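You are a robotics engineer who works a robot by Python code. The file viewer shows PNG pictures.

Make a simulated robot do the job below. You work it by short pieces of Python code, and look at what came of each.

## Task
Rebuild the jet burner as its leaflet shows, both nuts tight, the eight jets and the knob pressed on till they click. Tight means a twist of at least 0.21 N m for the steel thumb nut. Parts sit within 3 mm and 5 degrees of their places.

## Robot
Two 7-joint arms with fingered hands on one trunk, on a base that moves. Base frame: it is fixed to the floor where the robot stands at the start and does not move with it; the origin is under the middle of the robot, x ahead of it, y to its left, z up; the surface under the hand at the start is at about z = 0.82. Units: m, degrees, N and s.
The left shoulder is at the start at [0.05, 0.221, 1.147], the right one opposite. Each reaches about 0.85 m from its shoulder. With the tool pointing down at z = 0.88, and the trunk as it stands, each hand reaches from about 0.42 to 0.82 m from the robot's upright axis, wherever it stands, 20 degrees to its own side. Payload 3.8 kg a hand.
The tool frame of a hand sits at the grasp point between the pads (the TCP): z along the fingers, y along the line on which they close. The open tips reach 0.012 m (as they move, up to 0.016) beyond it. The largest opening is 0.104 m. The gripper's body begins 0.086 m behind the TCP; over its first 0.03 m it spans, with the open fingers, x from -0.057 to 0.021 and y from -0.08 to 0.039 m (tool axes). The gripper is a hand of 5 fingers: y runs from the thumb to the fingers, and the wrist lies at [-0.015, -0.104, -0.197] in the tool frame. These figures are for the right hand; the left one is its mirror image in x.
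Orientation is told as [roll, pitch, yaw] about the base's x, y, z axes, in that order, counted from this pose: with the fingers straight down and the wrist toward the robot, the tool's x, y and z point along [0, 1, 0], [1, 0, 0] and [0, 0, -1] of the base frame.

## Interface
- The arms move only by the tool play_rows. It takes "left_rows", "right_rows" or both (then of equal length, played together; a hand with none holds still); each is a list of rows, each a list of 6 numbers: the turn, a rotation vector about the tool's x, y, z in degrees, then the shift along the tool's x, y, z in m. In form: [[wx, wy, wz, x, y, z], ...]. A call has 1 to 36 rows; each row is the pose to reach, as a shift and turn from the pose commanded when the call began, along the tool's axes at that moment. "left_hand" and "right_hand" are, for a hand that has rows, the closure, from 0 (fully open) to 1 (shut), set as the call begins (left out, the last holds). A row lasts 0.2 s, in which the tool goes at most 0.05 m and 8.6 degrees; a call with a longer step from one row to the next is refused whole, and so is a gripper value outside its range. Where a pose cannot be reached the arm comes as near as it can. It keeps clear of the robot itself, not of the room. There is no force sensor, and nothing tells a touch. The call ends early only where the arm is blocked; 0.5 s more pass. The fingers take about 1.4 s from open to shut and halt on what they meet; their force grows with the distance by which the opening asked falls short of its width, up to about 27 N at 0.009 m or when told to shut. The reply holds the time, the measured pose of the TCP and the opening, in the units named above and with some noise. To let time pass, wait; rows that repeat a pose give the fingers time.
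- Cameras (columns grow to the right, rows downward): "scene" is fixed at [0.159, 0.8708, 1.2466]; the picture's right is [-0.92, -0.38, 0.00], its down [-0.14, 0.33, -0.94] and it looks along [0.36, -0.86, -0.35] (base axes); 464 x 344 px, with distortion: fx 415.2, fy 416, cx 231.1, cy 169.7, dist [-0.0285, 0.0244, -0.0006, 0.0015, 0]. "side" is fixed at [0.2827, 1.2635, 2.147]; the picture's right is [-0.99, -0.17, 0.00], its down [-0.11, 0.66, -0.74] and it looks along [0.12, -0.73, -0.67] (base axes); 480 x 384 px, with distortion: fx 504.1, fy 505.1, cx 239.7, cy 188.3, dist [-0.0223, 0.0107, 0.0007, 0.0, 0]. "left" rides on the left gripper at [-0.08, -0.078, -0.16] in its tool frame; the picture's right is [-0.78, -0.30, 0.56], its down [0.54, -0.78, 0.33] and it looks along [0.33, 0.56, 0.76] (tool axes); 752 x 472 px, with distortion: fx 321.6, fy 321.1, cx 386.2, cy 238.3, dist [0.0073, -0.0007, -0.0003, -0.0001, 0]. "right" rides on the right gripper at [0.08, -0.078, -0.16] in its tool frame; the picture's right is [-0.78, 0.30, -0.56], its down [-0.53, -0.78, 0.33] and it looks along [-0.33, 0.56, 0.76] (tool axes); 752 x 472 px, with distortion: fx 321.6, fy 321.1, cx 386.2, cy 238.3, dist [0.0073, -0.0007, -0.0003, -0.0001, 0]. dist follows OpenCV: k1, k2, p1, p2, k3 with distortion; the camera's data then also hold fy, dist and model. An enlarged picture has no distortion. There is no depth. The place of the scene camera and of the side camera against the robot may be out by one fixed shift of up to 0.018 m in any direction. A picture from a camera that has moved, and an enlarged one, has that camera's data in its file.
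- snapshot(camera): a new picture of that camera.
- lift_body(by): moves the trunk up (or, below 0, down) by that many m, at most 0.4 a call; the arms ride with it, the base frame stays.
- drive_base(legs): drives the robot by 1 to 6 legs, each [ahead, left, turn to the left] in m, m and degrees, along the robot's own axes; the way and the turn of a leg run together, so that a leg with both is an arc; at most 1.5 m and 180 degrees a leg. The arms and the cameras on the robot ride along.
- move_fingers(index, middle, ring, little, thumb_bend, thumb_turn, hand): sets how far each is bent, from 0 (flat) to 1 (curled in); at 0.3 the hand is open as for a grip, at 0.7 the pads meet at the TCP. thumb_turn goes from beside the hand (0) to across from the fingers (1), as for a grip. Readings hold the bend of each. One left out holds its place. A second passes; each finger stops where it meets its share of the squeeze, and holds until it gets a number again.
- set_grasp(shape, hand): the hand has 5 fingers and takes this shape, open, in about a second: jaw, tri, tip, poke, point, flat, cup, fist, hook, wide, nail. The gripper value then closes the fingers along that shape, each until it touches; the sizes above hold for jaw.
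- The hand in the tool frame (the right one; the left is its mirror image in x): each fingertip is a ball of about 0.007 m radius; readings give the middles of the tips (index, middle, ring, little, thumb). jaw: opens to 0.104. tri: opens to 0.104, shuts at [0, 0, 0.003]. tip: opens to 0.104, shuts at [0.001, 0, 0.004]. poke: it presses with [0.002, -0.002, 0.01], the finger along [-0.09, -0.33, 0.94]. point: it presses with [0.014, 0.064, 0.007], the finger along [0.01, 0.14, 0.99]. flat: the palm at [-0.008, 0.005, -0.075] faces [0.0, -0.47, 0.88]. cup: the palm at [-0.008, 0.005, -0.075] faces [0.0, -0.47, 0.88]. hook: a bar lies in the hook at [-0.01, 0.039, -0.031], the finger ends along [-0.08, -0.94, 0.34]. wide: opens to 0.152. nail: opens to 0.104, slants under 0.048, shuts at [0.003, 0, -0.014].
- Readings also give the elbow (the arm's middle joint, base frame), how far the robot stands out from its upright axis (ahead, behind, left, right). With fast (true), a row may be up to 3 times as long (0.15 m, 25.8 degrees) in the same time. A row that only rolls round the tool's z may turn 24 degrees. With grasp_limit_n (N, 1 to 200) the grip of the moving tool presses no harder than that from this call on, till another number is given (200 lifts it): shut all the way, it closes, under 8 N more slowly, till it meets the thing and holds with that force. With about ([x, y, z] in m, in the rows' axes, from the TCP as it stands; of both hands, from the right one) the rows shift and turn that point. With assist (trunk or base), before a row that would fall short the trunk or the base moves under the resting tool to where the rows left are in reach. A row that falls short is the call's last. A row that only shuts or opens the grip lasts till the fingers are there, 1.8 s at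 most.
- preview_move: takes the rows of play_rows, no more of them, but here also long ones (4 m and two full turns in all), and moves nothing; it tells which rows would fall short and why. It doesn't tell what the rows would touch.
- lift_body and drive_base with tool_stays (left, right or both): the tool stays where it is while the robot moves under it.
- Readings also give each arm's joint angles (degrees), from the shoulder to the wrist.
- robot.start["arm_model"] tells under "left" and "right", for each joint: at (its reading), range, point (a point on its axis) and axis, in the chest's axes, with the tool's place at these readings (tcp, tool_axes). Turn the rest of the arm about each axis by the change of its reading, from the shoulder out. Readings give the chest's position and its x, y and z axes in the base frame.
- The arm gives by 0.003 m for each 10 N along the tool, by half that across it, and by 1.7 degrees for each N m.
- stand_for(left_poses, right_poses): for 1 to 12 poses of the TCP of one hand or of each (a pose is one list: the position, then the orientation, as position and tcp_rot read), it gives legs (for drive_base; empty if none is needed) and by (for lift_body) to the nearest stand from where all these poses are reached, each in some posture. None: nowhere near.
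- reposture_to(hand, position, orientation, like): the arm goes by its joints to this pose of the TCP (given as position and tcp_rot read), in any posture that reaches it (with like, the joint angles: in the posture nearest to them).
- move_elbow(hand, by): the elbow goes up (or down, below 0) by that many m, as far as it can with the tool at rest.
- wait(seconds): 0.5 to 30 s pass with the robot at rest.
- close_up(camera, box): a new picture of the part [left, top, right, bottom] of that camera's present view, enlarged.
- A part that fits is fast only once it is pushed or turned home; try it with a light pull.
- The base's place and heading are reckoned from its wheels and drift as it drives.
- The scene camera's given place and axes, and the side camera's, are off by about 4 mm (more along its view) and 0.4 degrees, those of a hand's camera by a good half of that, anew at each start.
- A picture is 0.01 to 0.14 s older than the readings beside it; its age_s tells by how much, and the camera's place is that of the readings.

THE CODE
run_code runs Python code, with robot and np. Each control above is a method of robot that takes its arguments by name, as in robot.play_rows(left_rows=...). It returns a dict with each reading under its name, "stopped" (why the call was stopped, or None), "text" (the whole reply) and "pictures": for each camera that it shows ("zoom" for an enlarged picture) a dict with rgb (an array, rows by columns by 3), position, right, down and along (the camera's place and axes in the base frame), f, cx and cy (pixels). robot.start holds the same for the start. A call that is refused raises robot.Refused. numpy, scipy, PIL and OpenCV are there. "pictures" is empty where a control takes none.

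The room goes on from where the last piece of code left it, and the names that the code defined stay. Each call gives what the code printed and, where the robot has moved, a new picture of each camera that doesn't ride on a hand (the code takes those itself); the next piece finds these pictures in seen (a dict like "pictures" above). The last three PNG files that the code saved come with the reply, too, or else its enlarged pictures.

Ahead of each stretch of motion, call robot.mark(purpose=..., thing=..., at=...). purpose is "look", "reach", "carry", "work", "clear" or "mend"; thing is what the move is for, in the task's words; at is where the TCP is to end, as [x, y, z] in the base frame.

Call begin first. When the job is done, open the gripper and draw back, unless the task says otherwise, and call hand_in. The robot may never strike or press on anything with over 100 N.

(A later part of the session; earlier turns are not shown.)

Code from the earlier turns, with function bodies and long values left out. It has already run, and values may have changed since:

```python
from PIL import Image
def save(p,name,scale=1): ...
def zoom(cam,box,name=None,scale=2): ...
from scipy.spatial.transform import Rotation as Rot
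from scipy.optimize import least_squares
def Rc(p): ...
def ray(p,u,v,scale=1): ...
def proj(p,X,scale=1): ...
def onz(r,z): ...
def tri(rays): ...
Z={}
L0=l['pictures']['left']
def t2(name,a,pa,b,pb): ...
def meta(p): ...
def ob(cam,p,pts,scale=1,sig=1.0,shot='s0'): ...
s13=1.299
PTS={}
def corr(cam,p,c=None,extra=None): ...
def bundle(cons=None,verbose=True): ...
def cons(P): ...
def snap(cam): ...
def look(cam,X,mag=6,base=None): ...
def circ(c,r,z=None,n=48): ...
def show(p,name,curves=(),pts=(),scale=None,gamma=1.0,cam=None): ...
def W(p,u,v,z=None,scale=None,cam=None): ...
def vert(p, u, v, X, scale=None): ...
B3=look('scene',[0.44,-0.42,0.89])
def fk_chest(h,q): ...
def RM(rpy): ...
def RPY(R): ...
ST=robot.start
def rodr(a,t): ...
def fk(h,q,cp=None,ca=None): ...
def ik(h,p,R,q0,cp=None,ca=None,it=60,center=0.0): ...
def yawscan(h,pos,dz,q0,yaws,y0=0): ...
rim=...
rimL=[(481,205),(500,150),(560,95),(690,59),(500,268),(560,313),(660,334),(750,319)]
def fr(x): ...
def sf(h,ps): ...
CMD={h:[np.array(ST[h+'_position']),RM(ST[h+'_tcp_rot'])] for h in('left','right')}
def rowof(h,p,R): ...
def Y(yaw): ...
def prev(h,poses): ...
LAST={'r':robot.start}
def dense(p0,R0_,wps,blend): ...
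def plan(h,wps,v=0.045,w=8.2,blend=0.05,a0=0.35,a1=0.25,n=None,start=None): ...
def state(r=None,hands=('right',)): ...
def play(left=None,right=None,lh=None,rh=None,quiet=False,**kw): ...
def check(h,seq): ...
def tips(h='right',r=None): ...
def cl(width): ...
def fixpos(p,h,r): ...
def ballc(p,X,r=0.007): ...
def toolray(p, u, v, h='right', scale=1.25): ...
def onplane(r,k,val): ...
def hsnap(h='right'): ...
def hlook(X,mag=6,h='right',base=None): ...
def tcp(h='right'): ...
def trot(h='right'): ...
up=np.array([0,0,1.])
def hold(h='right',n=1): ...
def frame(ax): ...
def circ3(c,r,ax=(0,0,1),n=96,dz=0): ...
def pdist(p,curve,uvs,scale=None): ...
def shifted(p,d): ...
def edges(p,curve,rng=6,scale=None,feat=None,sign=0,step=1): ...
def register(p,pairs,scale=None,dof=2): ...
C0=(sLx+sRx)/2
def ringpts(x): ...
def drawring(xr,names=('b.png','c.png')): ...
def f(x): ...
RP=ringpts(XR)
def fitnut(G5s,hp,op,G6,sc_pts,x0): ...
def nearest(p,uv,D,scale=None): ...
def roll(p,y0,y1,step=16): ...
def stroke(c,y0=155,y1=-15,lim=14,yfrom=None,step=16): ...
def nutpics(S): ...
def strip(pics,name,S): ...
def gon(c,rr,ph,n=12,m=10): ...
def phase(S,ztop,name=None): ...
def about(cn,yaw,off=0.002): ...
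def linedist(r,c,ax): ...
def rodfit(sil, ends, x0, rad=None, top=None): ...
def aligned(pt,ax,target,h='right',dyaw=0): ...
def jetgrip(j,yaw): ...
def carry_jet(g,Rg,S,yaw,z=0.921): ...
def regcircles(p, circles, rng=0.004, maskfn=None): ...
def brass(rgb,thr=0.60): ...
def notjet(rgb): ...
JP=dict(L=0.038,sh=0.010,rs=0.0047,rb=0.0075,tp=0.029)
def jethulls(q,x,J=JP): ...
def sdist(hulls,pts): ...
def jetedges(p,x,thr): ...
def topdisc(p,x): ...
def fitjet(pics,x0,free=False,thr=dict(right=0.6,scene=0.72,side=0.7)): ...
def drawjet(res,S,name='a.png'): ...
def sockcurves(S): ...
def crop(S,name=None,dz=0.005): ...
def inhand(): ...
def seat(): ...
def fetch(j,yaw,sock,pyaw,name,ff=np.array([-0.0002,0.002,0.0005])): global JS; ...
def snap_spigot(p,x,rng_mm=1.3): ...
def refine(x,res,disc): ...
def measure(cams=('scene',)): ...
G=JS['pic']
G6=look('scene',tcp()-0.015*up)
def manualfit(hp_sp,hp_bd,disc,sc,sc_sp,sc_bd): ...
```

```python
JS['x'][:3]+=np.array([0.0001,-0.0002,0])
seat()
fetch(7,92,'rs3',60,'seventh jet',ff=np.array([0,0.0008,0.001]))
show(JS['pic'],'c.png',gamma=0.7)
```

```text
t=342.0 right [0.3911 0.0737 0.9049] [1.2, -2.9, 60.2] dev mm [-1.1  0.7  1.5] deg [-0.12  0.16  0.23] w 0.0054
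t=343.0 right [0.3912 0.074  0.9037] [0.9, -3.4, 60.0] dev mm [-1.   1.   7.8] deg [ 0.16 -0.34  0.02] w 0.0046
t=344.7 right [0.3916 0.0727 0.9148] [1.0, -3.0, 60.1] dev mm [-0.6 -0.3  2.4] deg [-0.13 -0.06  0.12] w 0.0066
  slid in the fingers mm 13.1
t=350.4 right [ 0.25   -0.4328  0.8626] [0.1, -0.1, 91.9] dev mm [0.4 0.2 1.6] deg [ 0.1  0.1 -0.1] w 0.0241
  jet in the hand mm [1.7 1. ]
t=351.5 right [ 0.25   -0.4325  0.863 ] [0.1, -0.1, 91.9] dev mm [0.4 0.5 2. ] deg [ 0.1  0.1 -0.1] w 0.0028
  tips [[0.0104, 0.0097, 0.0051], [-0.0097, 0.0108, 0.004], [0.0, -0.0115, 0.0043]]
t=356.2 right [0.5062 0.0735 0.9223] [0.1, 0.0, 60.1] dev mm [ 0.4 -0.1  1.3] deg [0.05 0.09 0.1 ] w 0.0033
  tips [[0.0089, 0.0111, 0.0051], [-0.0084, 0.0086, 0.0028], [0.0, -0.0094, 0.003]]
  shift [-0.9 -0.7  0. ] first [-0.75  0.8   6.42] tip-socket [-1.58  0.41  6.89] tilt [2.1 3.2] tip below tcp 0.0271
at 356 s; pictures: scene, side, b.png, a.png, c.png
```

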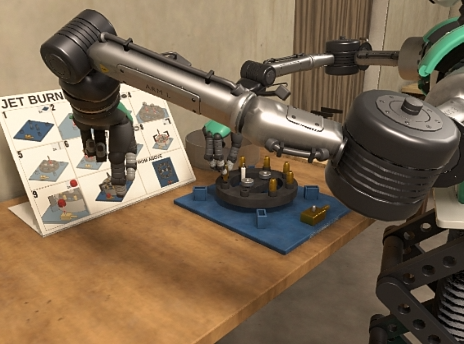

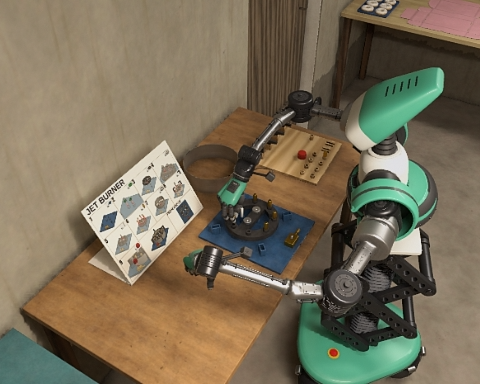

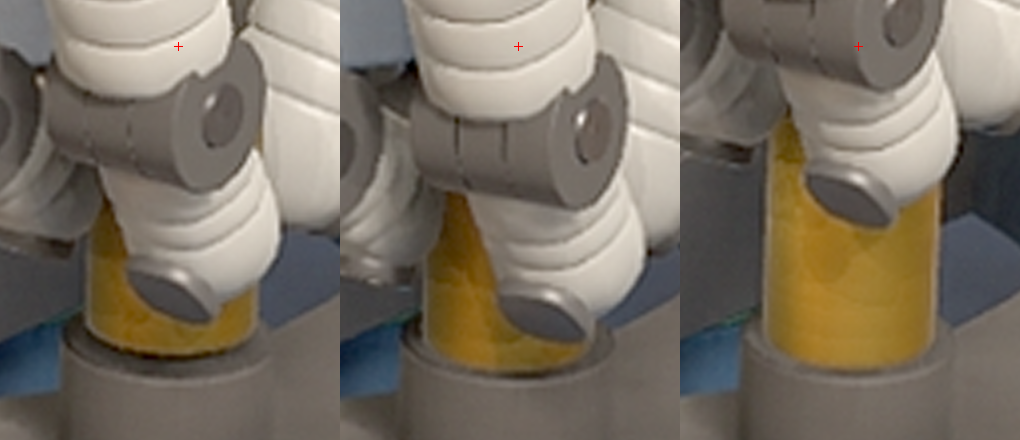

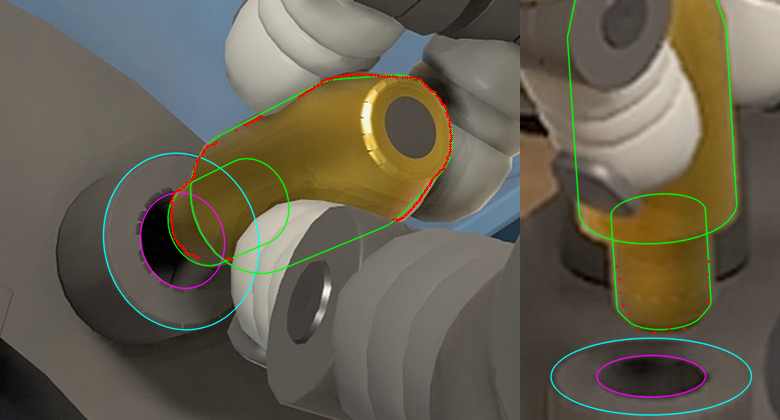

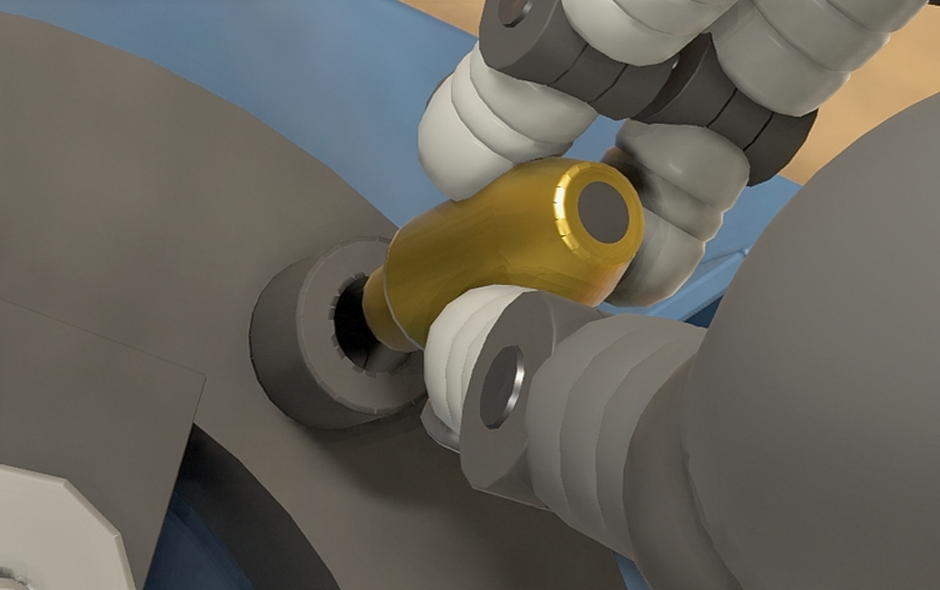

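```python
JS['x'][:3]+=np.array([0.0002,0.0001,-0.0002]); JS['x'][3]*=0.75
seat()
fetch(3,92,'rs4',60,'eighth jet',ff=np.array([0,0.0008,0.001]))
show(JS['pic'],'c.png',gamma=0.7)
```

```text
t=357.9 right [0.5049 0.0722 0.9056] [0.3, -3.7, 60.2] dev mm [-1.6  0.6  1.8] deg [ 0.19 -0.01  0.21] w 0.0033
t=359.1 right [0.502  0.0643 0.9012] [0.4, -3.6, 60.1] dev mm [-4.5 -7.3  4.9] deg [0.16 0.13 0.12] w 0.0013
t=360.9 right [0.5052 0.0677 0.9112] [0.4, -3.3, 60.1] dev mm [-1.3 -3.9 -1.6] deg [-0.1   0.28  0.12] w 0.0
Traceback (most recent call last):
  File "code106", line 3, in <module>
    seat()
    ~~~~^^
  File "code96", line 47, in seat
    if disc is None: show(G,'c.png',gamma=0.8); raise RuntimeError('no disc')
                                                ^^^^^^^^^^^^^^^^^^^^^^^^^^^^^
RuntimeError: no disc
at 364 s; pictures: scene, side, b.png, c.png
```

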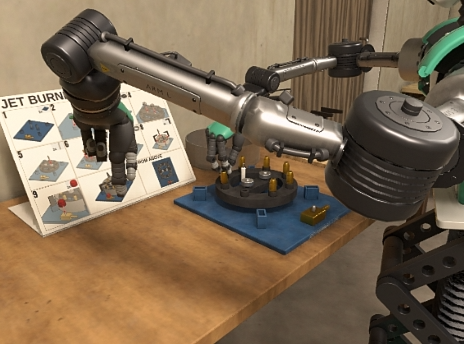

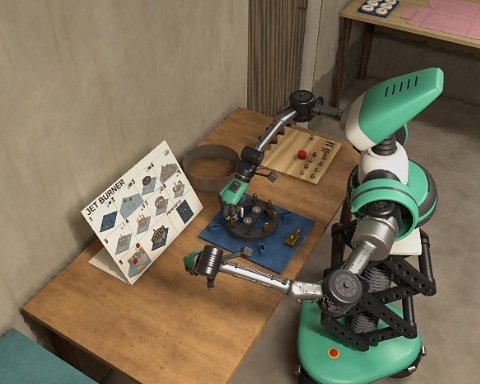

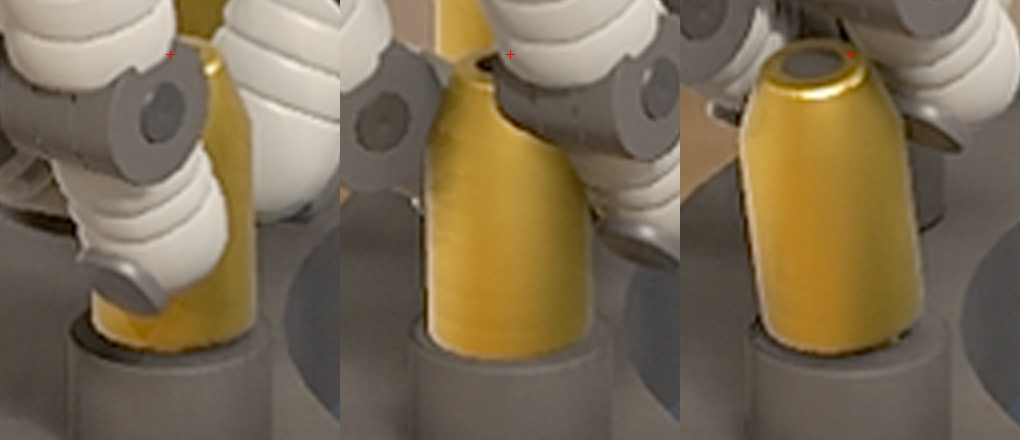

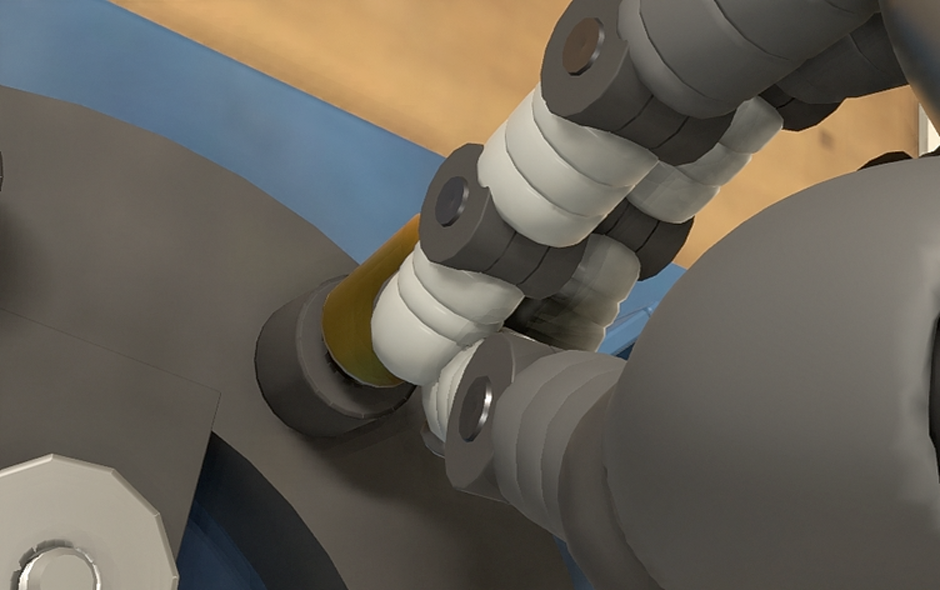

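```python
S=RP['rs3']; p,R=CMD['right']; R60=Y(60)
robot.mark(purpose='mend',thing='seventh jet',at=[float(S[0]),float(S[1]),0.903])
yb=R60[:,1]
r=play(right=plan('right',[(p-0.010*yb+0.004*up,R,0.003),(p-0.010*yb+0.022*up,R60)],v=0.008,a0=0.5,a1=0.6))
ims=[crop(S)]; Image.fromarray(np.hstack(ims)).save('b.png')
G=hlook(S+0.015*up,mag=4); show(G,'a.png',gamma=0.8,pts=[S,S+0.0275*up])
```

```text
t=365.9 right [0.5022 0.0639 0.9377] [0.1, -0.3, 60.2] dev mm [0.7 0.9 2.9] deg [ 0.31 -0.06  0.2 ] w 0.0
at 366 s; pictures: scene, side, b.png, a.png
```

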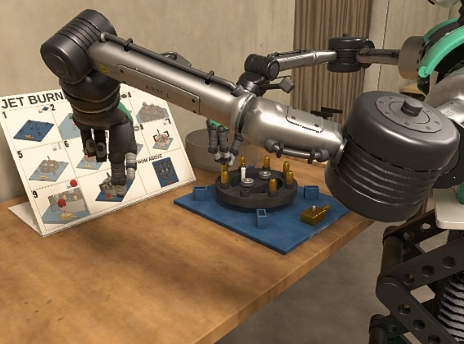

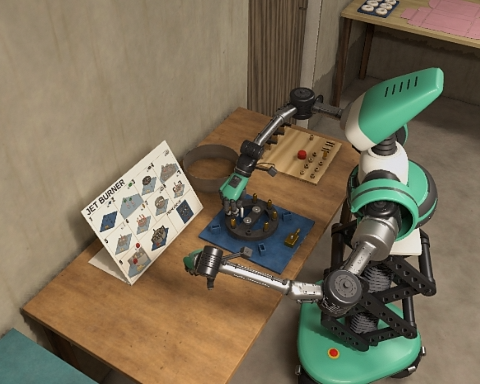

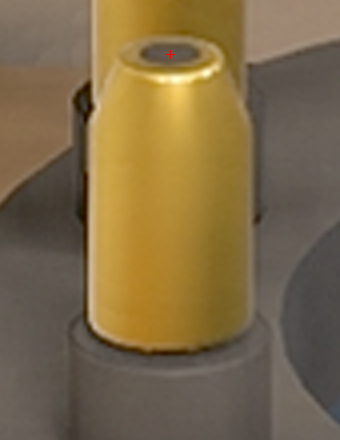

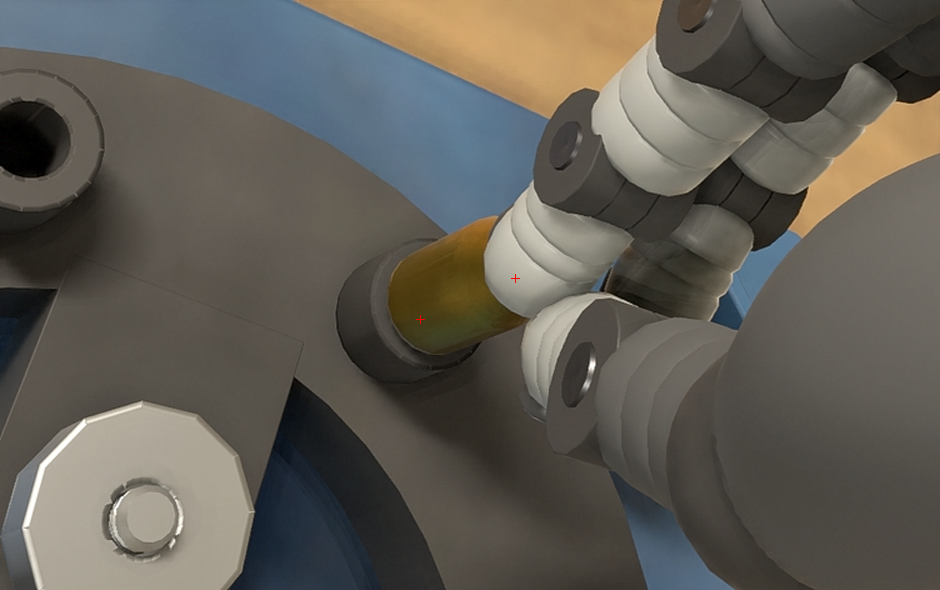

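```python
pin=np.array([S[0],S[1]+0.0008,0.9025])-0.001*yb
p,R=CMD['right']
r=play(right=hold(n=1)+plan('right',[(pin+0.028*up,R60,0.004),(pin,R60)],v=0.010,a0=0.5,a1=0.4),rh=cl(0.027))
G1=hlook(pin,mag=4); disc=topdisc(G1,np.r_[S-0.010*up,0,0]); X=onplane(toolray(G1,*disc,scale=1),2,-(0.9167-tcp()[2])); print('jet in hand',X*1000)
def press_pull(pin,Ra,S,lim=14):
    ims=[crop(S)]; b=inhand()
    r=play(right=[(pin-d_*up,Ra) for d_ in(0.002,0.0045,0.0065,0.007)],rh=1.0,grasp_limit_n=lim); print([r['right_fingertips'][i] for i in(0,1,4)]); ims.append(crop(S))
    if r['right_fingertips'][0][1]<0.002 and r['right_fingertips'][1][1]<0.004:
        Image.fromarray(np.hstack(ims)).save('b.png'); raise RuntimeError('slipped')
    r=play(right=[(pin+d_*up,Ra) for d_ in(-0.003,-0.003,-0.001,0.002,0.005,0.008,0.009)],rh=1.0,grasp_limit_n=2); ims.append(crop(S))
    G=hlook(S+0.022*up,mag=4); disc=topdisc(G,np.r_[S-0.011*up,0,0])
    Image.fromarray(np.hstack(ims)).save('b.png')
    if disc is None: show(G,'c.png',gamma=0.8); raise RuntimeError('no disc')
    c2=onplane(toolray(G,*disc,scale=1),2,-0.0125); slid=np.linalg.norm(c2-b)/0.66
    print('  slid in the fingers mm',round(slid*1000,1))
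    if slid<0.0035: show(G,'c.png',gamma=0.8); raise RuntimeError('came up')
if np.abs(X[:2]-[0,0.001]).max()<0.002:
    r=play(right=hold(),rh=1.0,grasp_limit_n=14); print([r['right_fingertips'][i] for i in(0,1,4)])
    robot.mark(purpose='work',thing='seventh jet',at=list(map(float,pin-0.005*up)))
    press_pull(pin,R60,S)
else: show(G1,'a.png',gamma=0.8)
```

```text
t=368.5 right [0.505  0.0733 0.9033] [0.1, -0.3, 60.2] dev mm [-0.8 -0.3  0.8] deg [ 0.31 -0.06  0.2 ] w 0.0235
jet in hand [  1.0161   1.8025 -13.4   ]
t=369.6 right [0.505  0.0733 0.9033] [0.1, -0.3, 60.2] dev mm [-0.8 -0.3  0.8] deg [ 0.31 -0.06  0.2 ] w 0.007
[[0.0094, 0.0114, 0.0046], [-0.0094, 0.0105, 0.0039], [0.0, -0.0108, 0.0029]]
t=370.9 right [0.5056 0.074  0.9016] [0.2, -0.6, 60.3] dev mm [-0.2  0.4  6.1] deg [ 0.62 -0.13  0.3 ] w 0.0065
[[0.009, 0.0103, 0.0045], [-0.0109, 0.0101, 0.0026], [-0.0018, -0.0109, 0.0038]]
t=372.7 right [0.5065 0.0751 0.9135] [0.1, -0.5, 60.2] dev mm [0.7 1.5 2. ] deg [ 0.48 -0.16  0.2 ] w 0.0066
  slid in the fingers mm 11.9
at 373 s; pictures: scene, side, b.png
```

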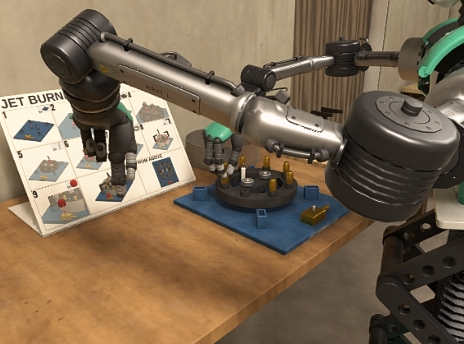

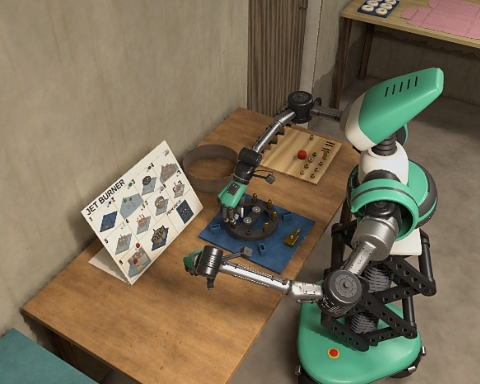

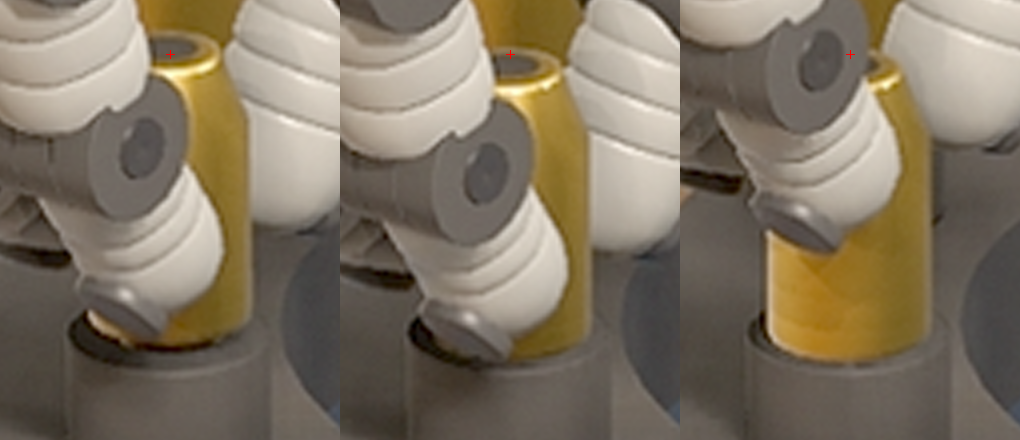

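```python
fetch(3,92,'rs4',60,'eighth jet',ff=np.array([0,0.0008,0.001]))
show(JS['pic'],'c.png',gamma=0.7)
```

```text
t=378.6 right [ 0.2075 -0.4187  0.8622] [0.1, -0.1, 91.7] dev mm [ 0.4 -0.   1.2] deg [ 0.1  0.1 -0.3] w 0.025
  jet in the hand mm [1.4 0.9]
t=380.1 right [ 0.2073 -0.4187  0.8623] [0.1, -0.1, 91.7] dev mm [ 0.2 -0.   1.3] deg [ 0.1  0.1 -0.3] w 0.0065
  tips [[0.0093, 0.0078, 0.0041], [-0.0091, 0.0114, 0.0042], [-0.0006, -0.0107, 0.0025]]
t=384.7 right [0.449  0.0959 0.923 ] [0.1, 0.0, 60.1] dev mm [-0.2 -0.8  2. ] deg [0.05 0.09 0.1 ] w 0.0065
  tips [[0.01, 0.0068, 0.003], [-0.0101, 0.0112, 0.0032], [-0.0007, -0.0109, 0.0029]]
  shift [ 1.5 -0.6  0. ] first [ 1.82 -1.76  8.83] tip-socket [ 2.12 -1.67  8.33] tilt [1.4 1. ] tip below tcp 0.0263
at 385 s; pictures: scene, side, a.png, c.png
```

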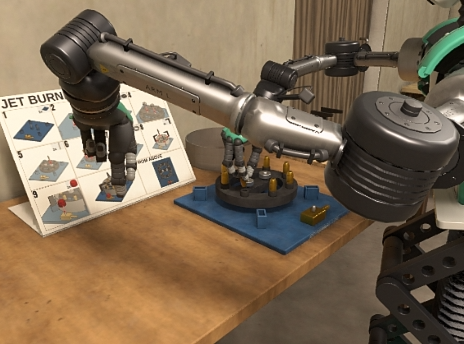

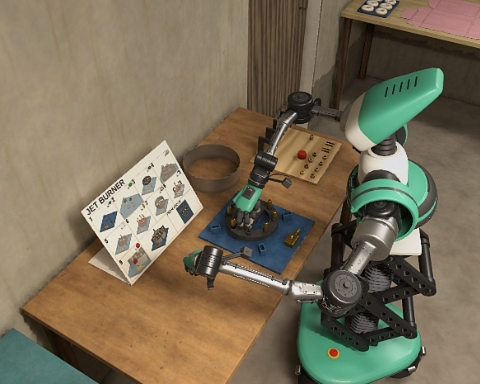

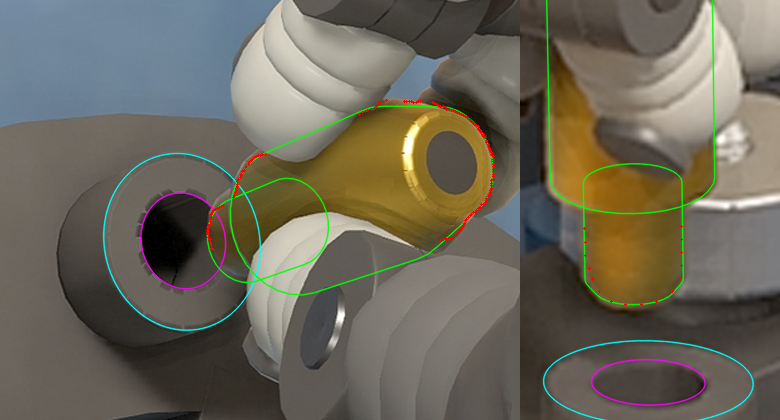

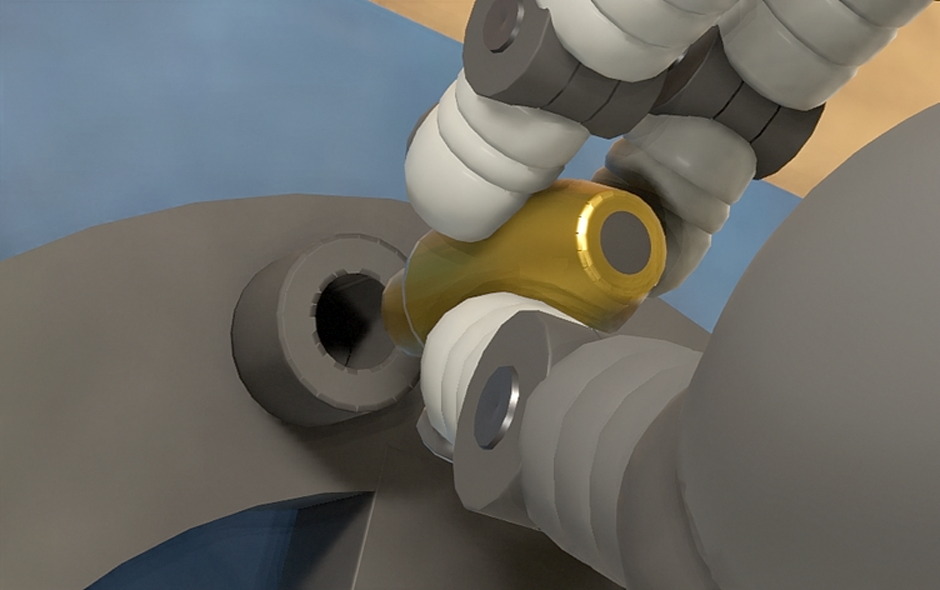

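```python
G6=look('scene',tcp()-0.015*up); sp,mm=snap_spigot(G6,JS['x'],0.8)
sp2=[tuple((p_+0.5)*2-0.5) for p_ in sp[::3]]
x=JS['x']; qs=corr('scene',G6); bd=jethulls(qs,x)[1]; k=np.argmax(bd[:,1]); 
manualfit([(381,308),(386,286),(398,272),(387,332),(404,350),(416,357)],[(404,285),(409,258),(420,239),(434,230),(408,320),(560,180),(612,333),(635,314)],(625,243),G6,sp2,[tuple((bd[k]+0.5)*2+0.5)])
```

```text
[-1.  -0.8 -0.4 -1.2 -1.3  0.   0.2  0.8  1.3  0.2  0.9  2.8  2.9  3.   0.9  0.4 -1.5 -0.5  0.6  0.5  1.3  1.2  0.5  0.7 -1.5 -2.8 -3.3 -3.3 -1.8 -1.7 -1.6
 -1.7 -2.  -1.9 -2.1 -2.  -2.1 -2.   3.5]
tip-socket [ 1.93 -0.92  8.98] tilt [ 1.  -0.8]
at 385 s; pictures: a.png
```

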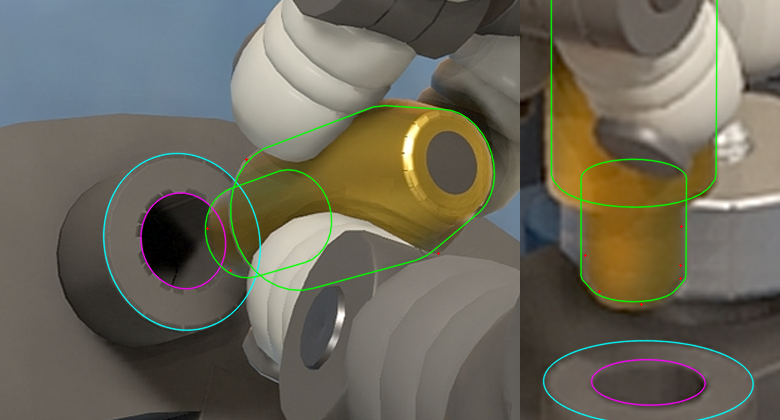

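```python
S=JS['S']; x=JS['x'].copy(); x[:3]+=np.array([-0.0001,-0.0001,-0.0005]); a=inhand()
pa,Ra=aligned(x[:3],up,S+0.002*up); pin=pa-0.0125*up
r=play(right=plan('right',[(pa,Ra,0.002),(pin,Ra)],v=0.004,a0=0.8,a1=0.6),rh=1.0,grasp_limit_n=13)
b=inhand(); dz=tcp()[2]-pin[2]; print(a,b,[r['right_fingertips'][i] for i in(0,1,4)])
if a is None or b is None or np.linalg.norm(a-b)>0.0028 or dz>0.0052:
    crop(S,'b.png'); show(hlook(tcp()-0.008*up,mag=5),'c.png',gamma=0.8)
else:
    robot.mark(purpose='work',thing='eighth jet',at=list(map(float,pin-0.005*up)))
    press_pull(pin,Ra,S,lim=13)
```

```text
t=386.0 right [0.4467 0.0992 0.906 ] [0.1, -0.1, 60.1] dev mm [-0.7  1.5  4. ] deg [0.14 0.04 0.1 ] w 0.0071
[-0.0016  0.0012 -0.0125] [-0.0014  0.0008 -0.0125] [[0.0098, 0.0057, 0.0035], [-0.009, 0.0117, 0.0033], [-0.0007, -0.0109, 0.0029]]
t=387.0 right [0.4473 0.0992 0.9031] [-0.1, -0.5, 60.2] dev mm [-0.1  1.5  8.1] deg [ 0.38 -0.34  0.2 ] w 0.0076
[[0.0098, 0.0057, 0.0035], [-0.0085, 0.0091, 0.0036], [-0.0004, -0.0129, 0.0021]]
t=388.7 right [0.4476 0.0998 0.9122] [0.1, 0.0, 60.2] dev mm [0.2 2.1 1.2] deg [0.05 0.09 0.2 ] w 0.0067
  slid in the fingers mm 9.2
at 389 s; pictures: scene, side, b.png
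```

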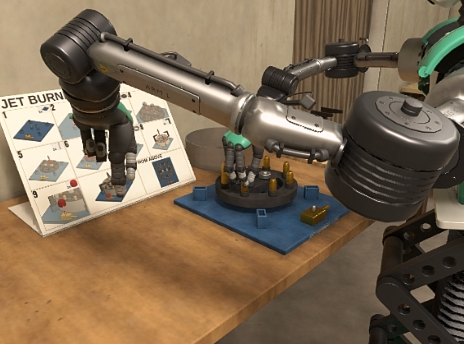

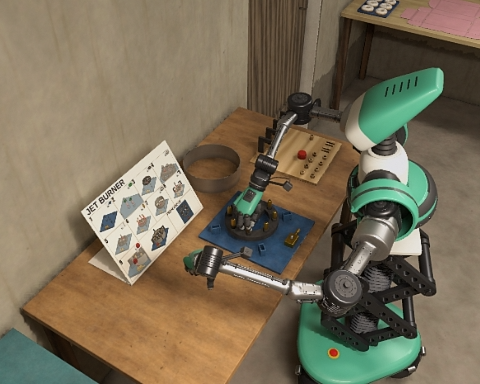

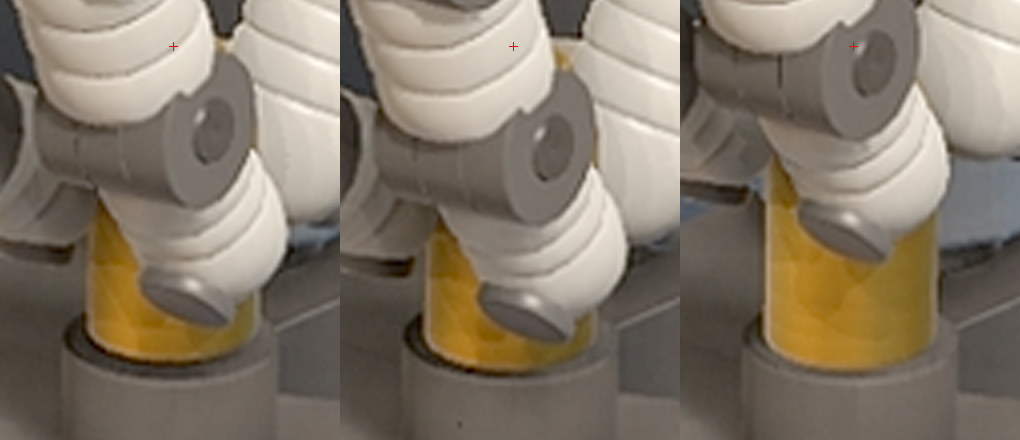

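```python
def fr(x):
    res=[]
    for p,cam,pts,s in((fixpos(Z['r_shield'],'right',ST),'right',rim,s13),(fixpos(L0,'left',ST),'left',rimL,1)):
        for uv in pts: res.append(np.linalg.norm((W(p,*uv,x[2],s,cam)-x[:3])[:2])-x[3])
    return np.array(res)
s=least_squares(fr,[0.65,-0.25,0.9,0.11],loss='soft_l1',f_scale=0.001); SH=s.x; print(SH)
S1=look('side',SH[:3]-0.02*up,mag=5.5); show(S1,'a.png',gamma=0.7,curves=[circ3(SH[:3],SH[3]),circ3(SH[:3],SH[3],dz=0.8226-SH[2])])
S2=look('scene',SH[:3]-0.02*up,mag=4.5); show(S2,'b.png',gamma=0.7,curves=[circ3(SH[:3],SH[3]),circ3(SH[:3],SH[3],dz=0.8226-SH[2])])
S3=look('side',[0.43,-0.47,0.9],mag=6); show(S3,'c.png',gamma=0.6)
sc0=robot.start['pictures']['scene']; sd0=robot.start['pictures']['side']; sc0['cam']='scene'; sd0['cam']='side'
print('leaflet top right',tri([W(sc0,157,76,None,1),W(sd0,165,140,None,1)]),'bottom right',tri([W(sc0,196,180,None,1),W(sd0,203,209,None,1)]))
```

```text
[ 0.6507 -0.2511  0.8934  0.1144]
leaflet top right (array([ 0.7816, -0.1012,  1.0888]), [0.0007511588932246536, 0.0007511588932247006]) bottom right (array([ 0.6424, -0.043 ,  0.8284]), [0.00158932516948653, 0.0015893251694863721])
at 389 s; pictures: a.png, b.png, c.png
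```

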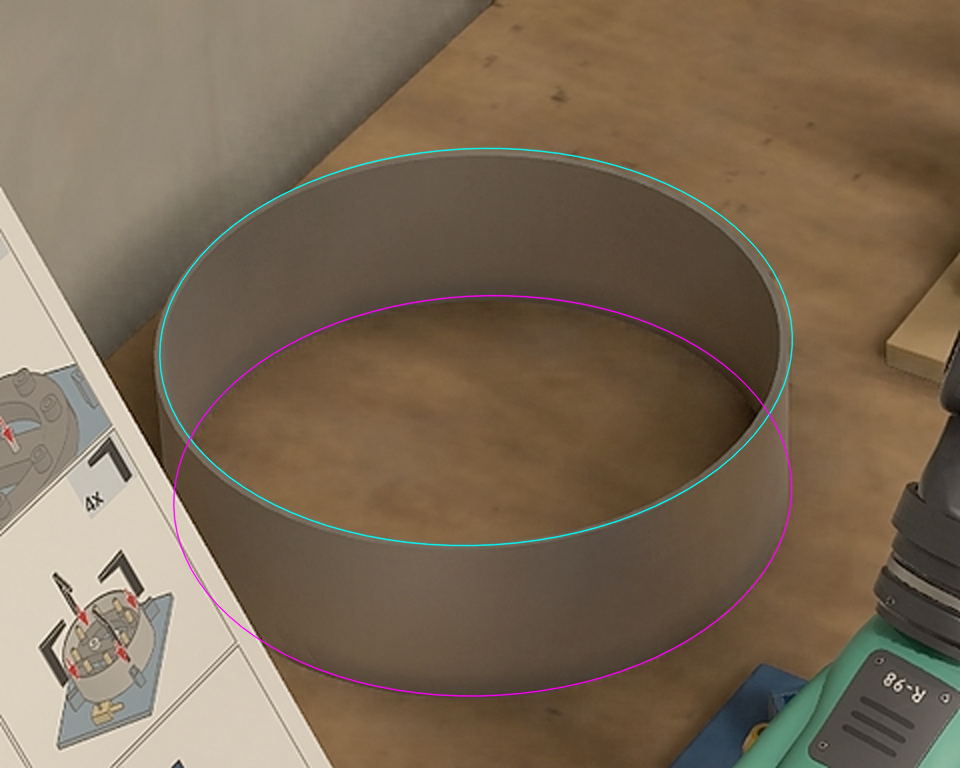

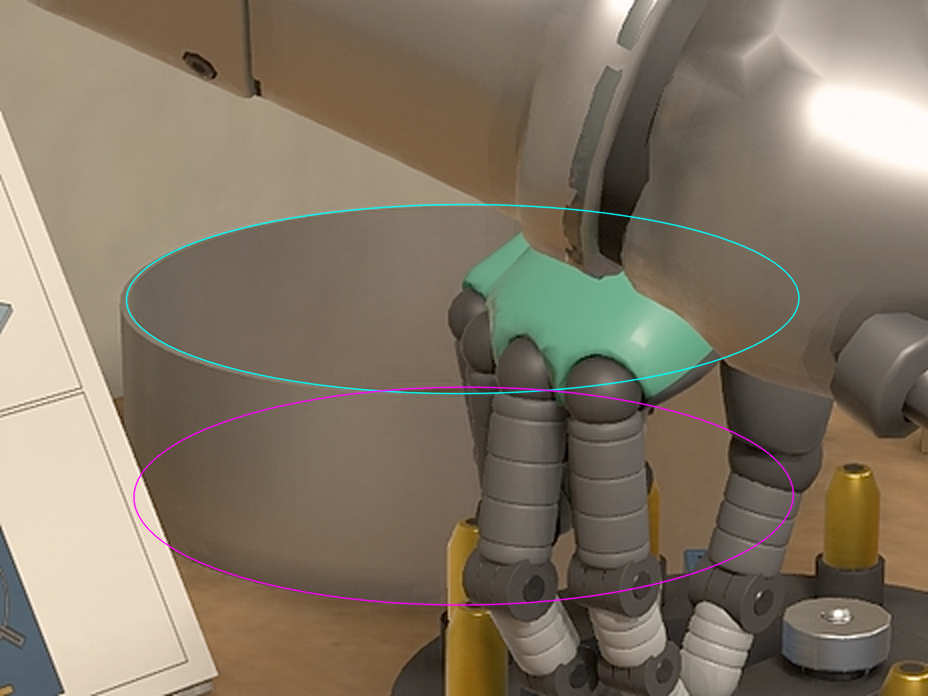

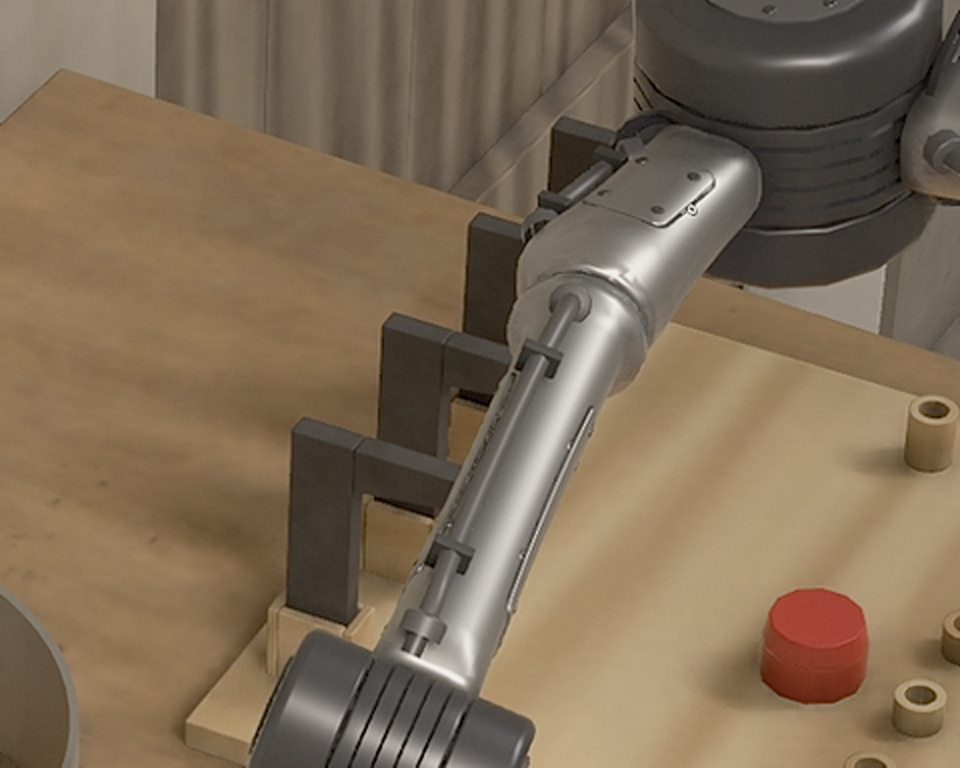

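```python
def f(x):
    c=circ3(x[:3],x[3],n=200)
    return np.r_[pdist(S1,c,np.array([(154,360),(490,147),(791,340),(470,548)],float)),pdist(S2,c,np.array([(120,303),(460,204),(300,383)],float)),fr(x)/0.001]
s=least_squares(f,SH,x_scale=1e-3,loss='soft_l1'); SH=s.x; print('shield',SH,np.round(s.fun[:7],1))
RS=fixpos(Z['r_sup'],'right',ST); RS['cam']='right'; B3['cam']='scene'
SUP=[]
for k,(a,b,c_) in enumerate([((443,71),(290,190),(297.5,424)),((568.5,216),(430.5,144.5),(388,318.5)),((689.5,355),(560.5,103.5),(475,218)),(None,(684,63.5),(559,122))]):
    rays=[W(B3,*b),W(S3,*c_)]+([W(RS,*a,None,s13)] if a else []); X,e=tri(rays); SUP.append(X); print('support heel',k,X,np.round(e,4))
for a,b in[((273,218.5),(556.5,236.5)),((417.5,376),(693,188.5)),((554,525.5),(819,143.5))]:
    print('tip',tri([W(RS,*a,None,s13),W(B3,*b)]))
print('leg',vert(B3,268,463,SUP[0]),vert(B3,246,464,SUP[0]),vert(B3,241,566,SUP[0]))
for k in('kFL','kFR','kNL','kNR'): d=PTS[k]-np.r_[C0[:2],0]; print(k,PTS[k],np.linalg.norm(d[:2]),np.degrees(np.arctan2(d[1],d[0])))
def grip(h,cen,ang,tilt,z,rad=0.1135):
    # rim grip at direction ang, thumb outside; tilt>0 leans the wrist toward the index side
    a=np.radians(ang); p=np.array([cen[0]+rad*np.cos(a),cen[1]+rad*np.sin(a),z]); R=Y(ang+180)
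    sg=1 if h=='right' else -1
    return p,R@Rot.from_euler('y',-sg*tilt,degrees=True).as_matrix()
QL=LAST['r']['left_joint angles']; QR=LAST['r']['right_joint angles']
print('     tilt',list(range(0,51,10)))
for ang in(70,80,90,100,110,120):
    for h,q0,a in(('left',QL,ang),('right',QR,ang-180)):
        out=[]
        for t in range(0,51,10):
            p,R=grip(h,SH,a,t,0.880); q,e,mg=ik(h,p,R,q0,it=90,center=0.4); out.append('%3d/%3d'%(mg,q[3]) if e<1e-3 else '   .   ')
        print(ang,h[0],' '.join(out))
p,R=grip('right',SH,-90,30,0.88); print(p+R@np.array([-0.015,-0.104,-0.197]))
```

```text
shield [ 0.6518 -0.2512  0.8928  0.1151] [ 0.7  0.7  0.1  0.8  1.2  0.8 -1.5]
support heel 0 [ 0.4831 -0.3838  0.9388] [0.0001 0.0001 0.0001]
support heel 1 [ 0.4607 -0.4498  0.939 ] [0.0001 0.0001 0.0001]
support heel 2 [ 0.4385 -0.5163  0.9388] [0.0004 0.0003 0.0001]
support heel 3 [ 0.4158 -0.582   0.9392] [0.0003 0.0003]
tip (array([ 0.404 , -0.3566,  0.9395]), [0.0017634602311823741, 0.0017634602311823362])
tip (array([ 0.3817, -0.4212,  0.9399]), [0.0014284076331382697, 0.0014284076331383612])
tip (array([ 0.3595, -0.485 ,  0.9406]), [0.0011832681827096277, 0.0011832681827096095])
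leg (-0.002, 0.863) (-0.0079, 0.8624) (-0.0078, 0.8332)
kFL [0.5717 0.0713 0.864 ] 0.13270467090773078 23.749678886917884
kFR [ 0.5048 -0.1041  0.8639] 0.1335459008250967 -65.87622284271691
kNL [0.3964 0.1383 0.8639] 0.13201921464428518 114.09258192415547
kNR [ 0.3296 -0.0357  0.8638] 0.13202962354332903 -156.0822360947279
     tilt [0, 10, 20, 30, 40, 50]
70 l    .       .       .       .     12/ 21  23/ 42
70 r  37/ 45  49/ 62  52/ 74  55/ 84  51/ 92  46/ 97
80 l    .       .       .     16/ 32  25/ 50  30/ 60
80 r    .     38/ 42  49/ 59  48/ 71  46/ 80  43/ 86
90 l    .       .     16/ 35  24/ 53  29/ 63  32/ 70
90 r    .       .     35/ 37  48/ 54  46/ 64  45/ 71
100 l    .     16/ 36  23/ 53  27/ 63  29/ 71  30/ 76
100 r    .       .       .     22/ 24  40/ 43  34/ 52
110 l  17/ 38  22/ 53  25/ 62  26/ 69  27/ 74  26/ 77
110 r    .       .       .       .       .       .   
120 l  23/ 54  24/ 61  24/ 67  23/ 71  22/ 74  20/ 75
120 r    .       .       .       .       .       .   
[ 0.5662 -0.4687  1.0581]
at 389 s; pictures: none, as the robot has not moved
```

```python
import inspect
ps=robot.snapshot(camera='scene')['pictures']['scene']
pd=robot.snapshot(camera='side')['pictures']['side']
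show(ps,'a.png',cam='scene'); show(pd,'b.png',cam='side')
z=look('side',np.array([0.65,-0.25,0.86]),4)
show(z,'c.png')
```

```text
at 389 s; pictures: a.png, b.png, c.png
```

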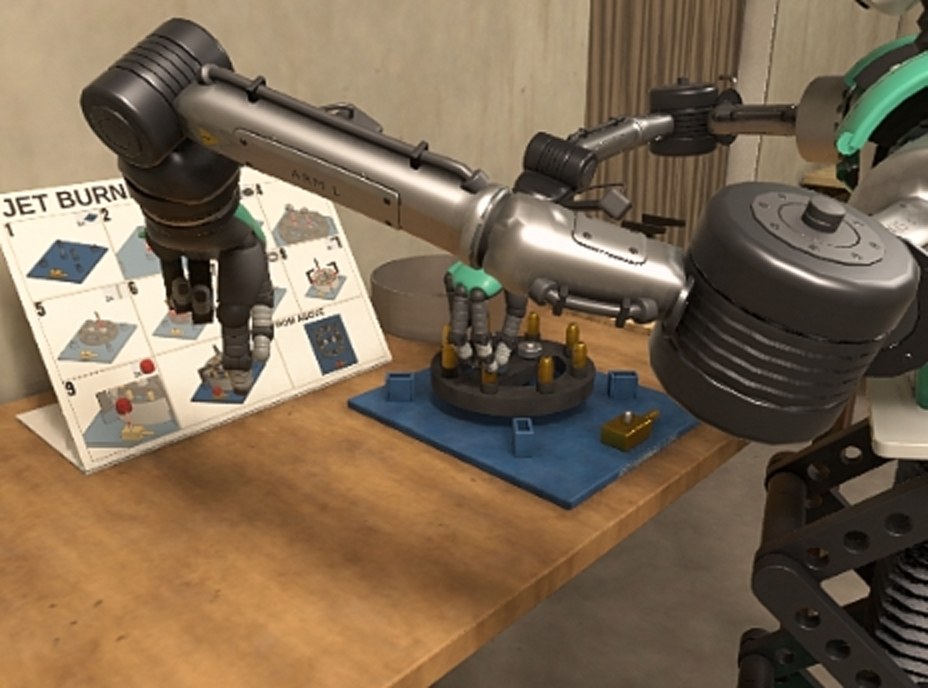

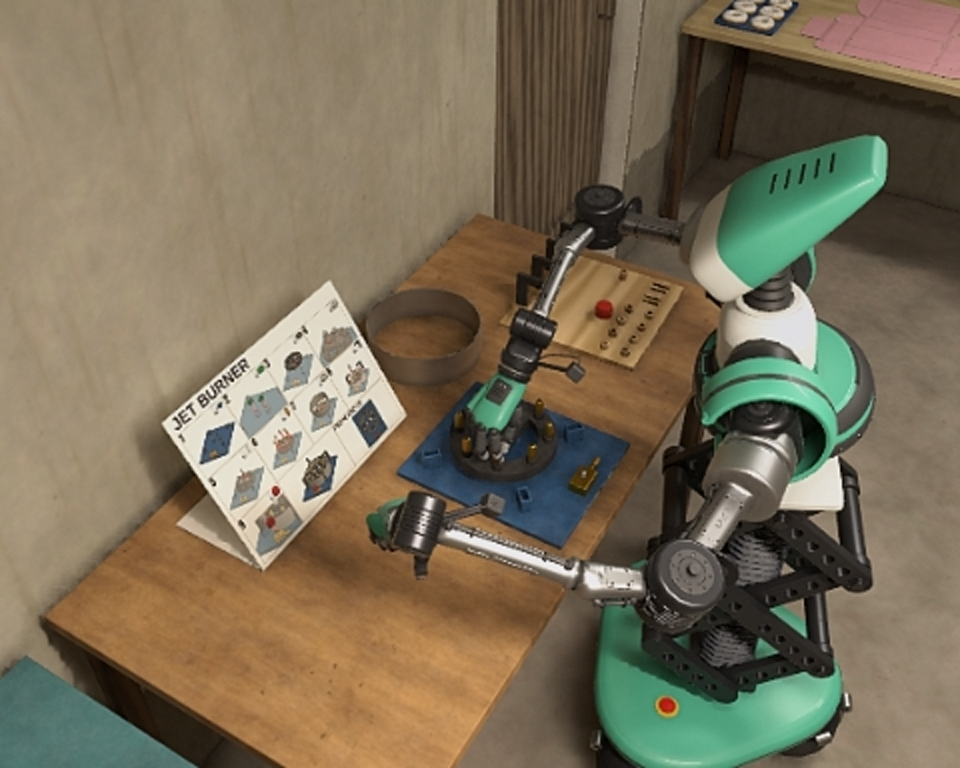

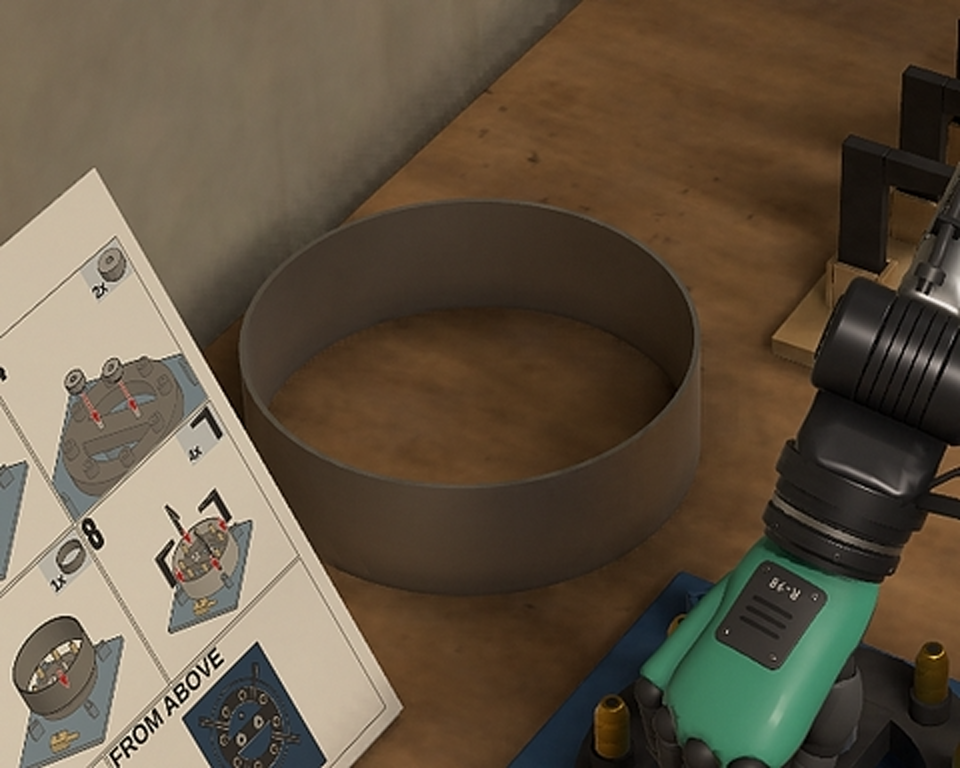

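```python
from PIL import Image
a=robot.close_up(camera='side',box=[145,180,205,228])['pictures']['zoom']
Image.fromarray(a['rgb']).resize((960,768),Image.LANCZOS).save('a.png')
b=robot.close_up(camera='scene',box=[125,110,205,190])['pictures']['zoom']
Image.fromarray(b['rgb']).resize((960,int(960*b['rgb'].shape[0]/b['rgb'].shape[1])),Image.LANCZOS).save('b.png')
c=robot.close_up(camera='scene',box=[30,165,140,240])['pictures']['zoom']
Image.fromarray(c['rgb']).resize((960,int(960*c['rgb'].shape[0]/c['rgb'].shape[1])),Image.LANCZOS).save('c.png')
```

```text
at 389 s; pictures: a.png, b.png, c.png
```

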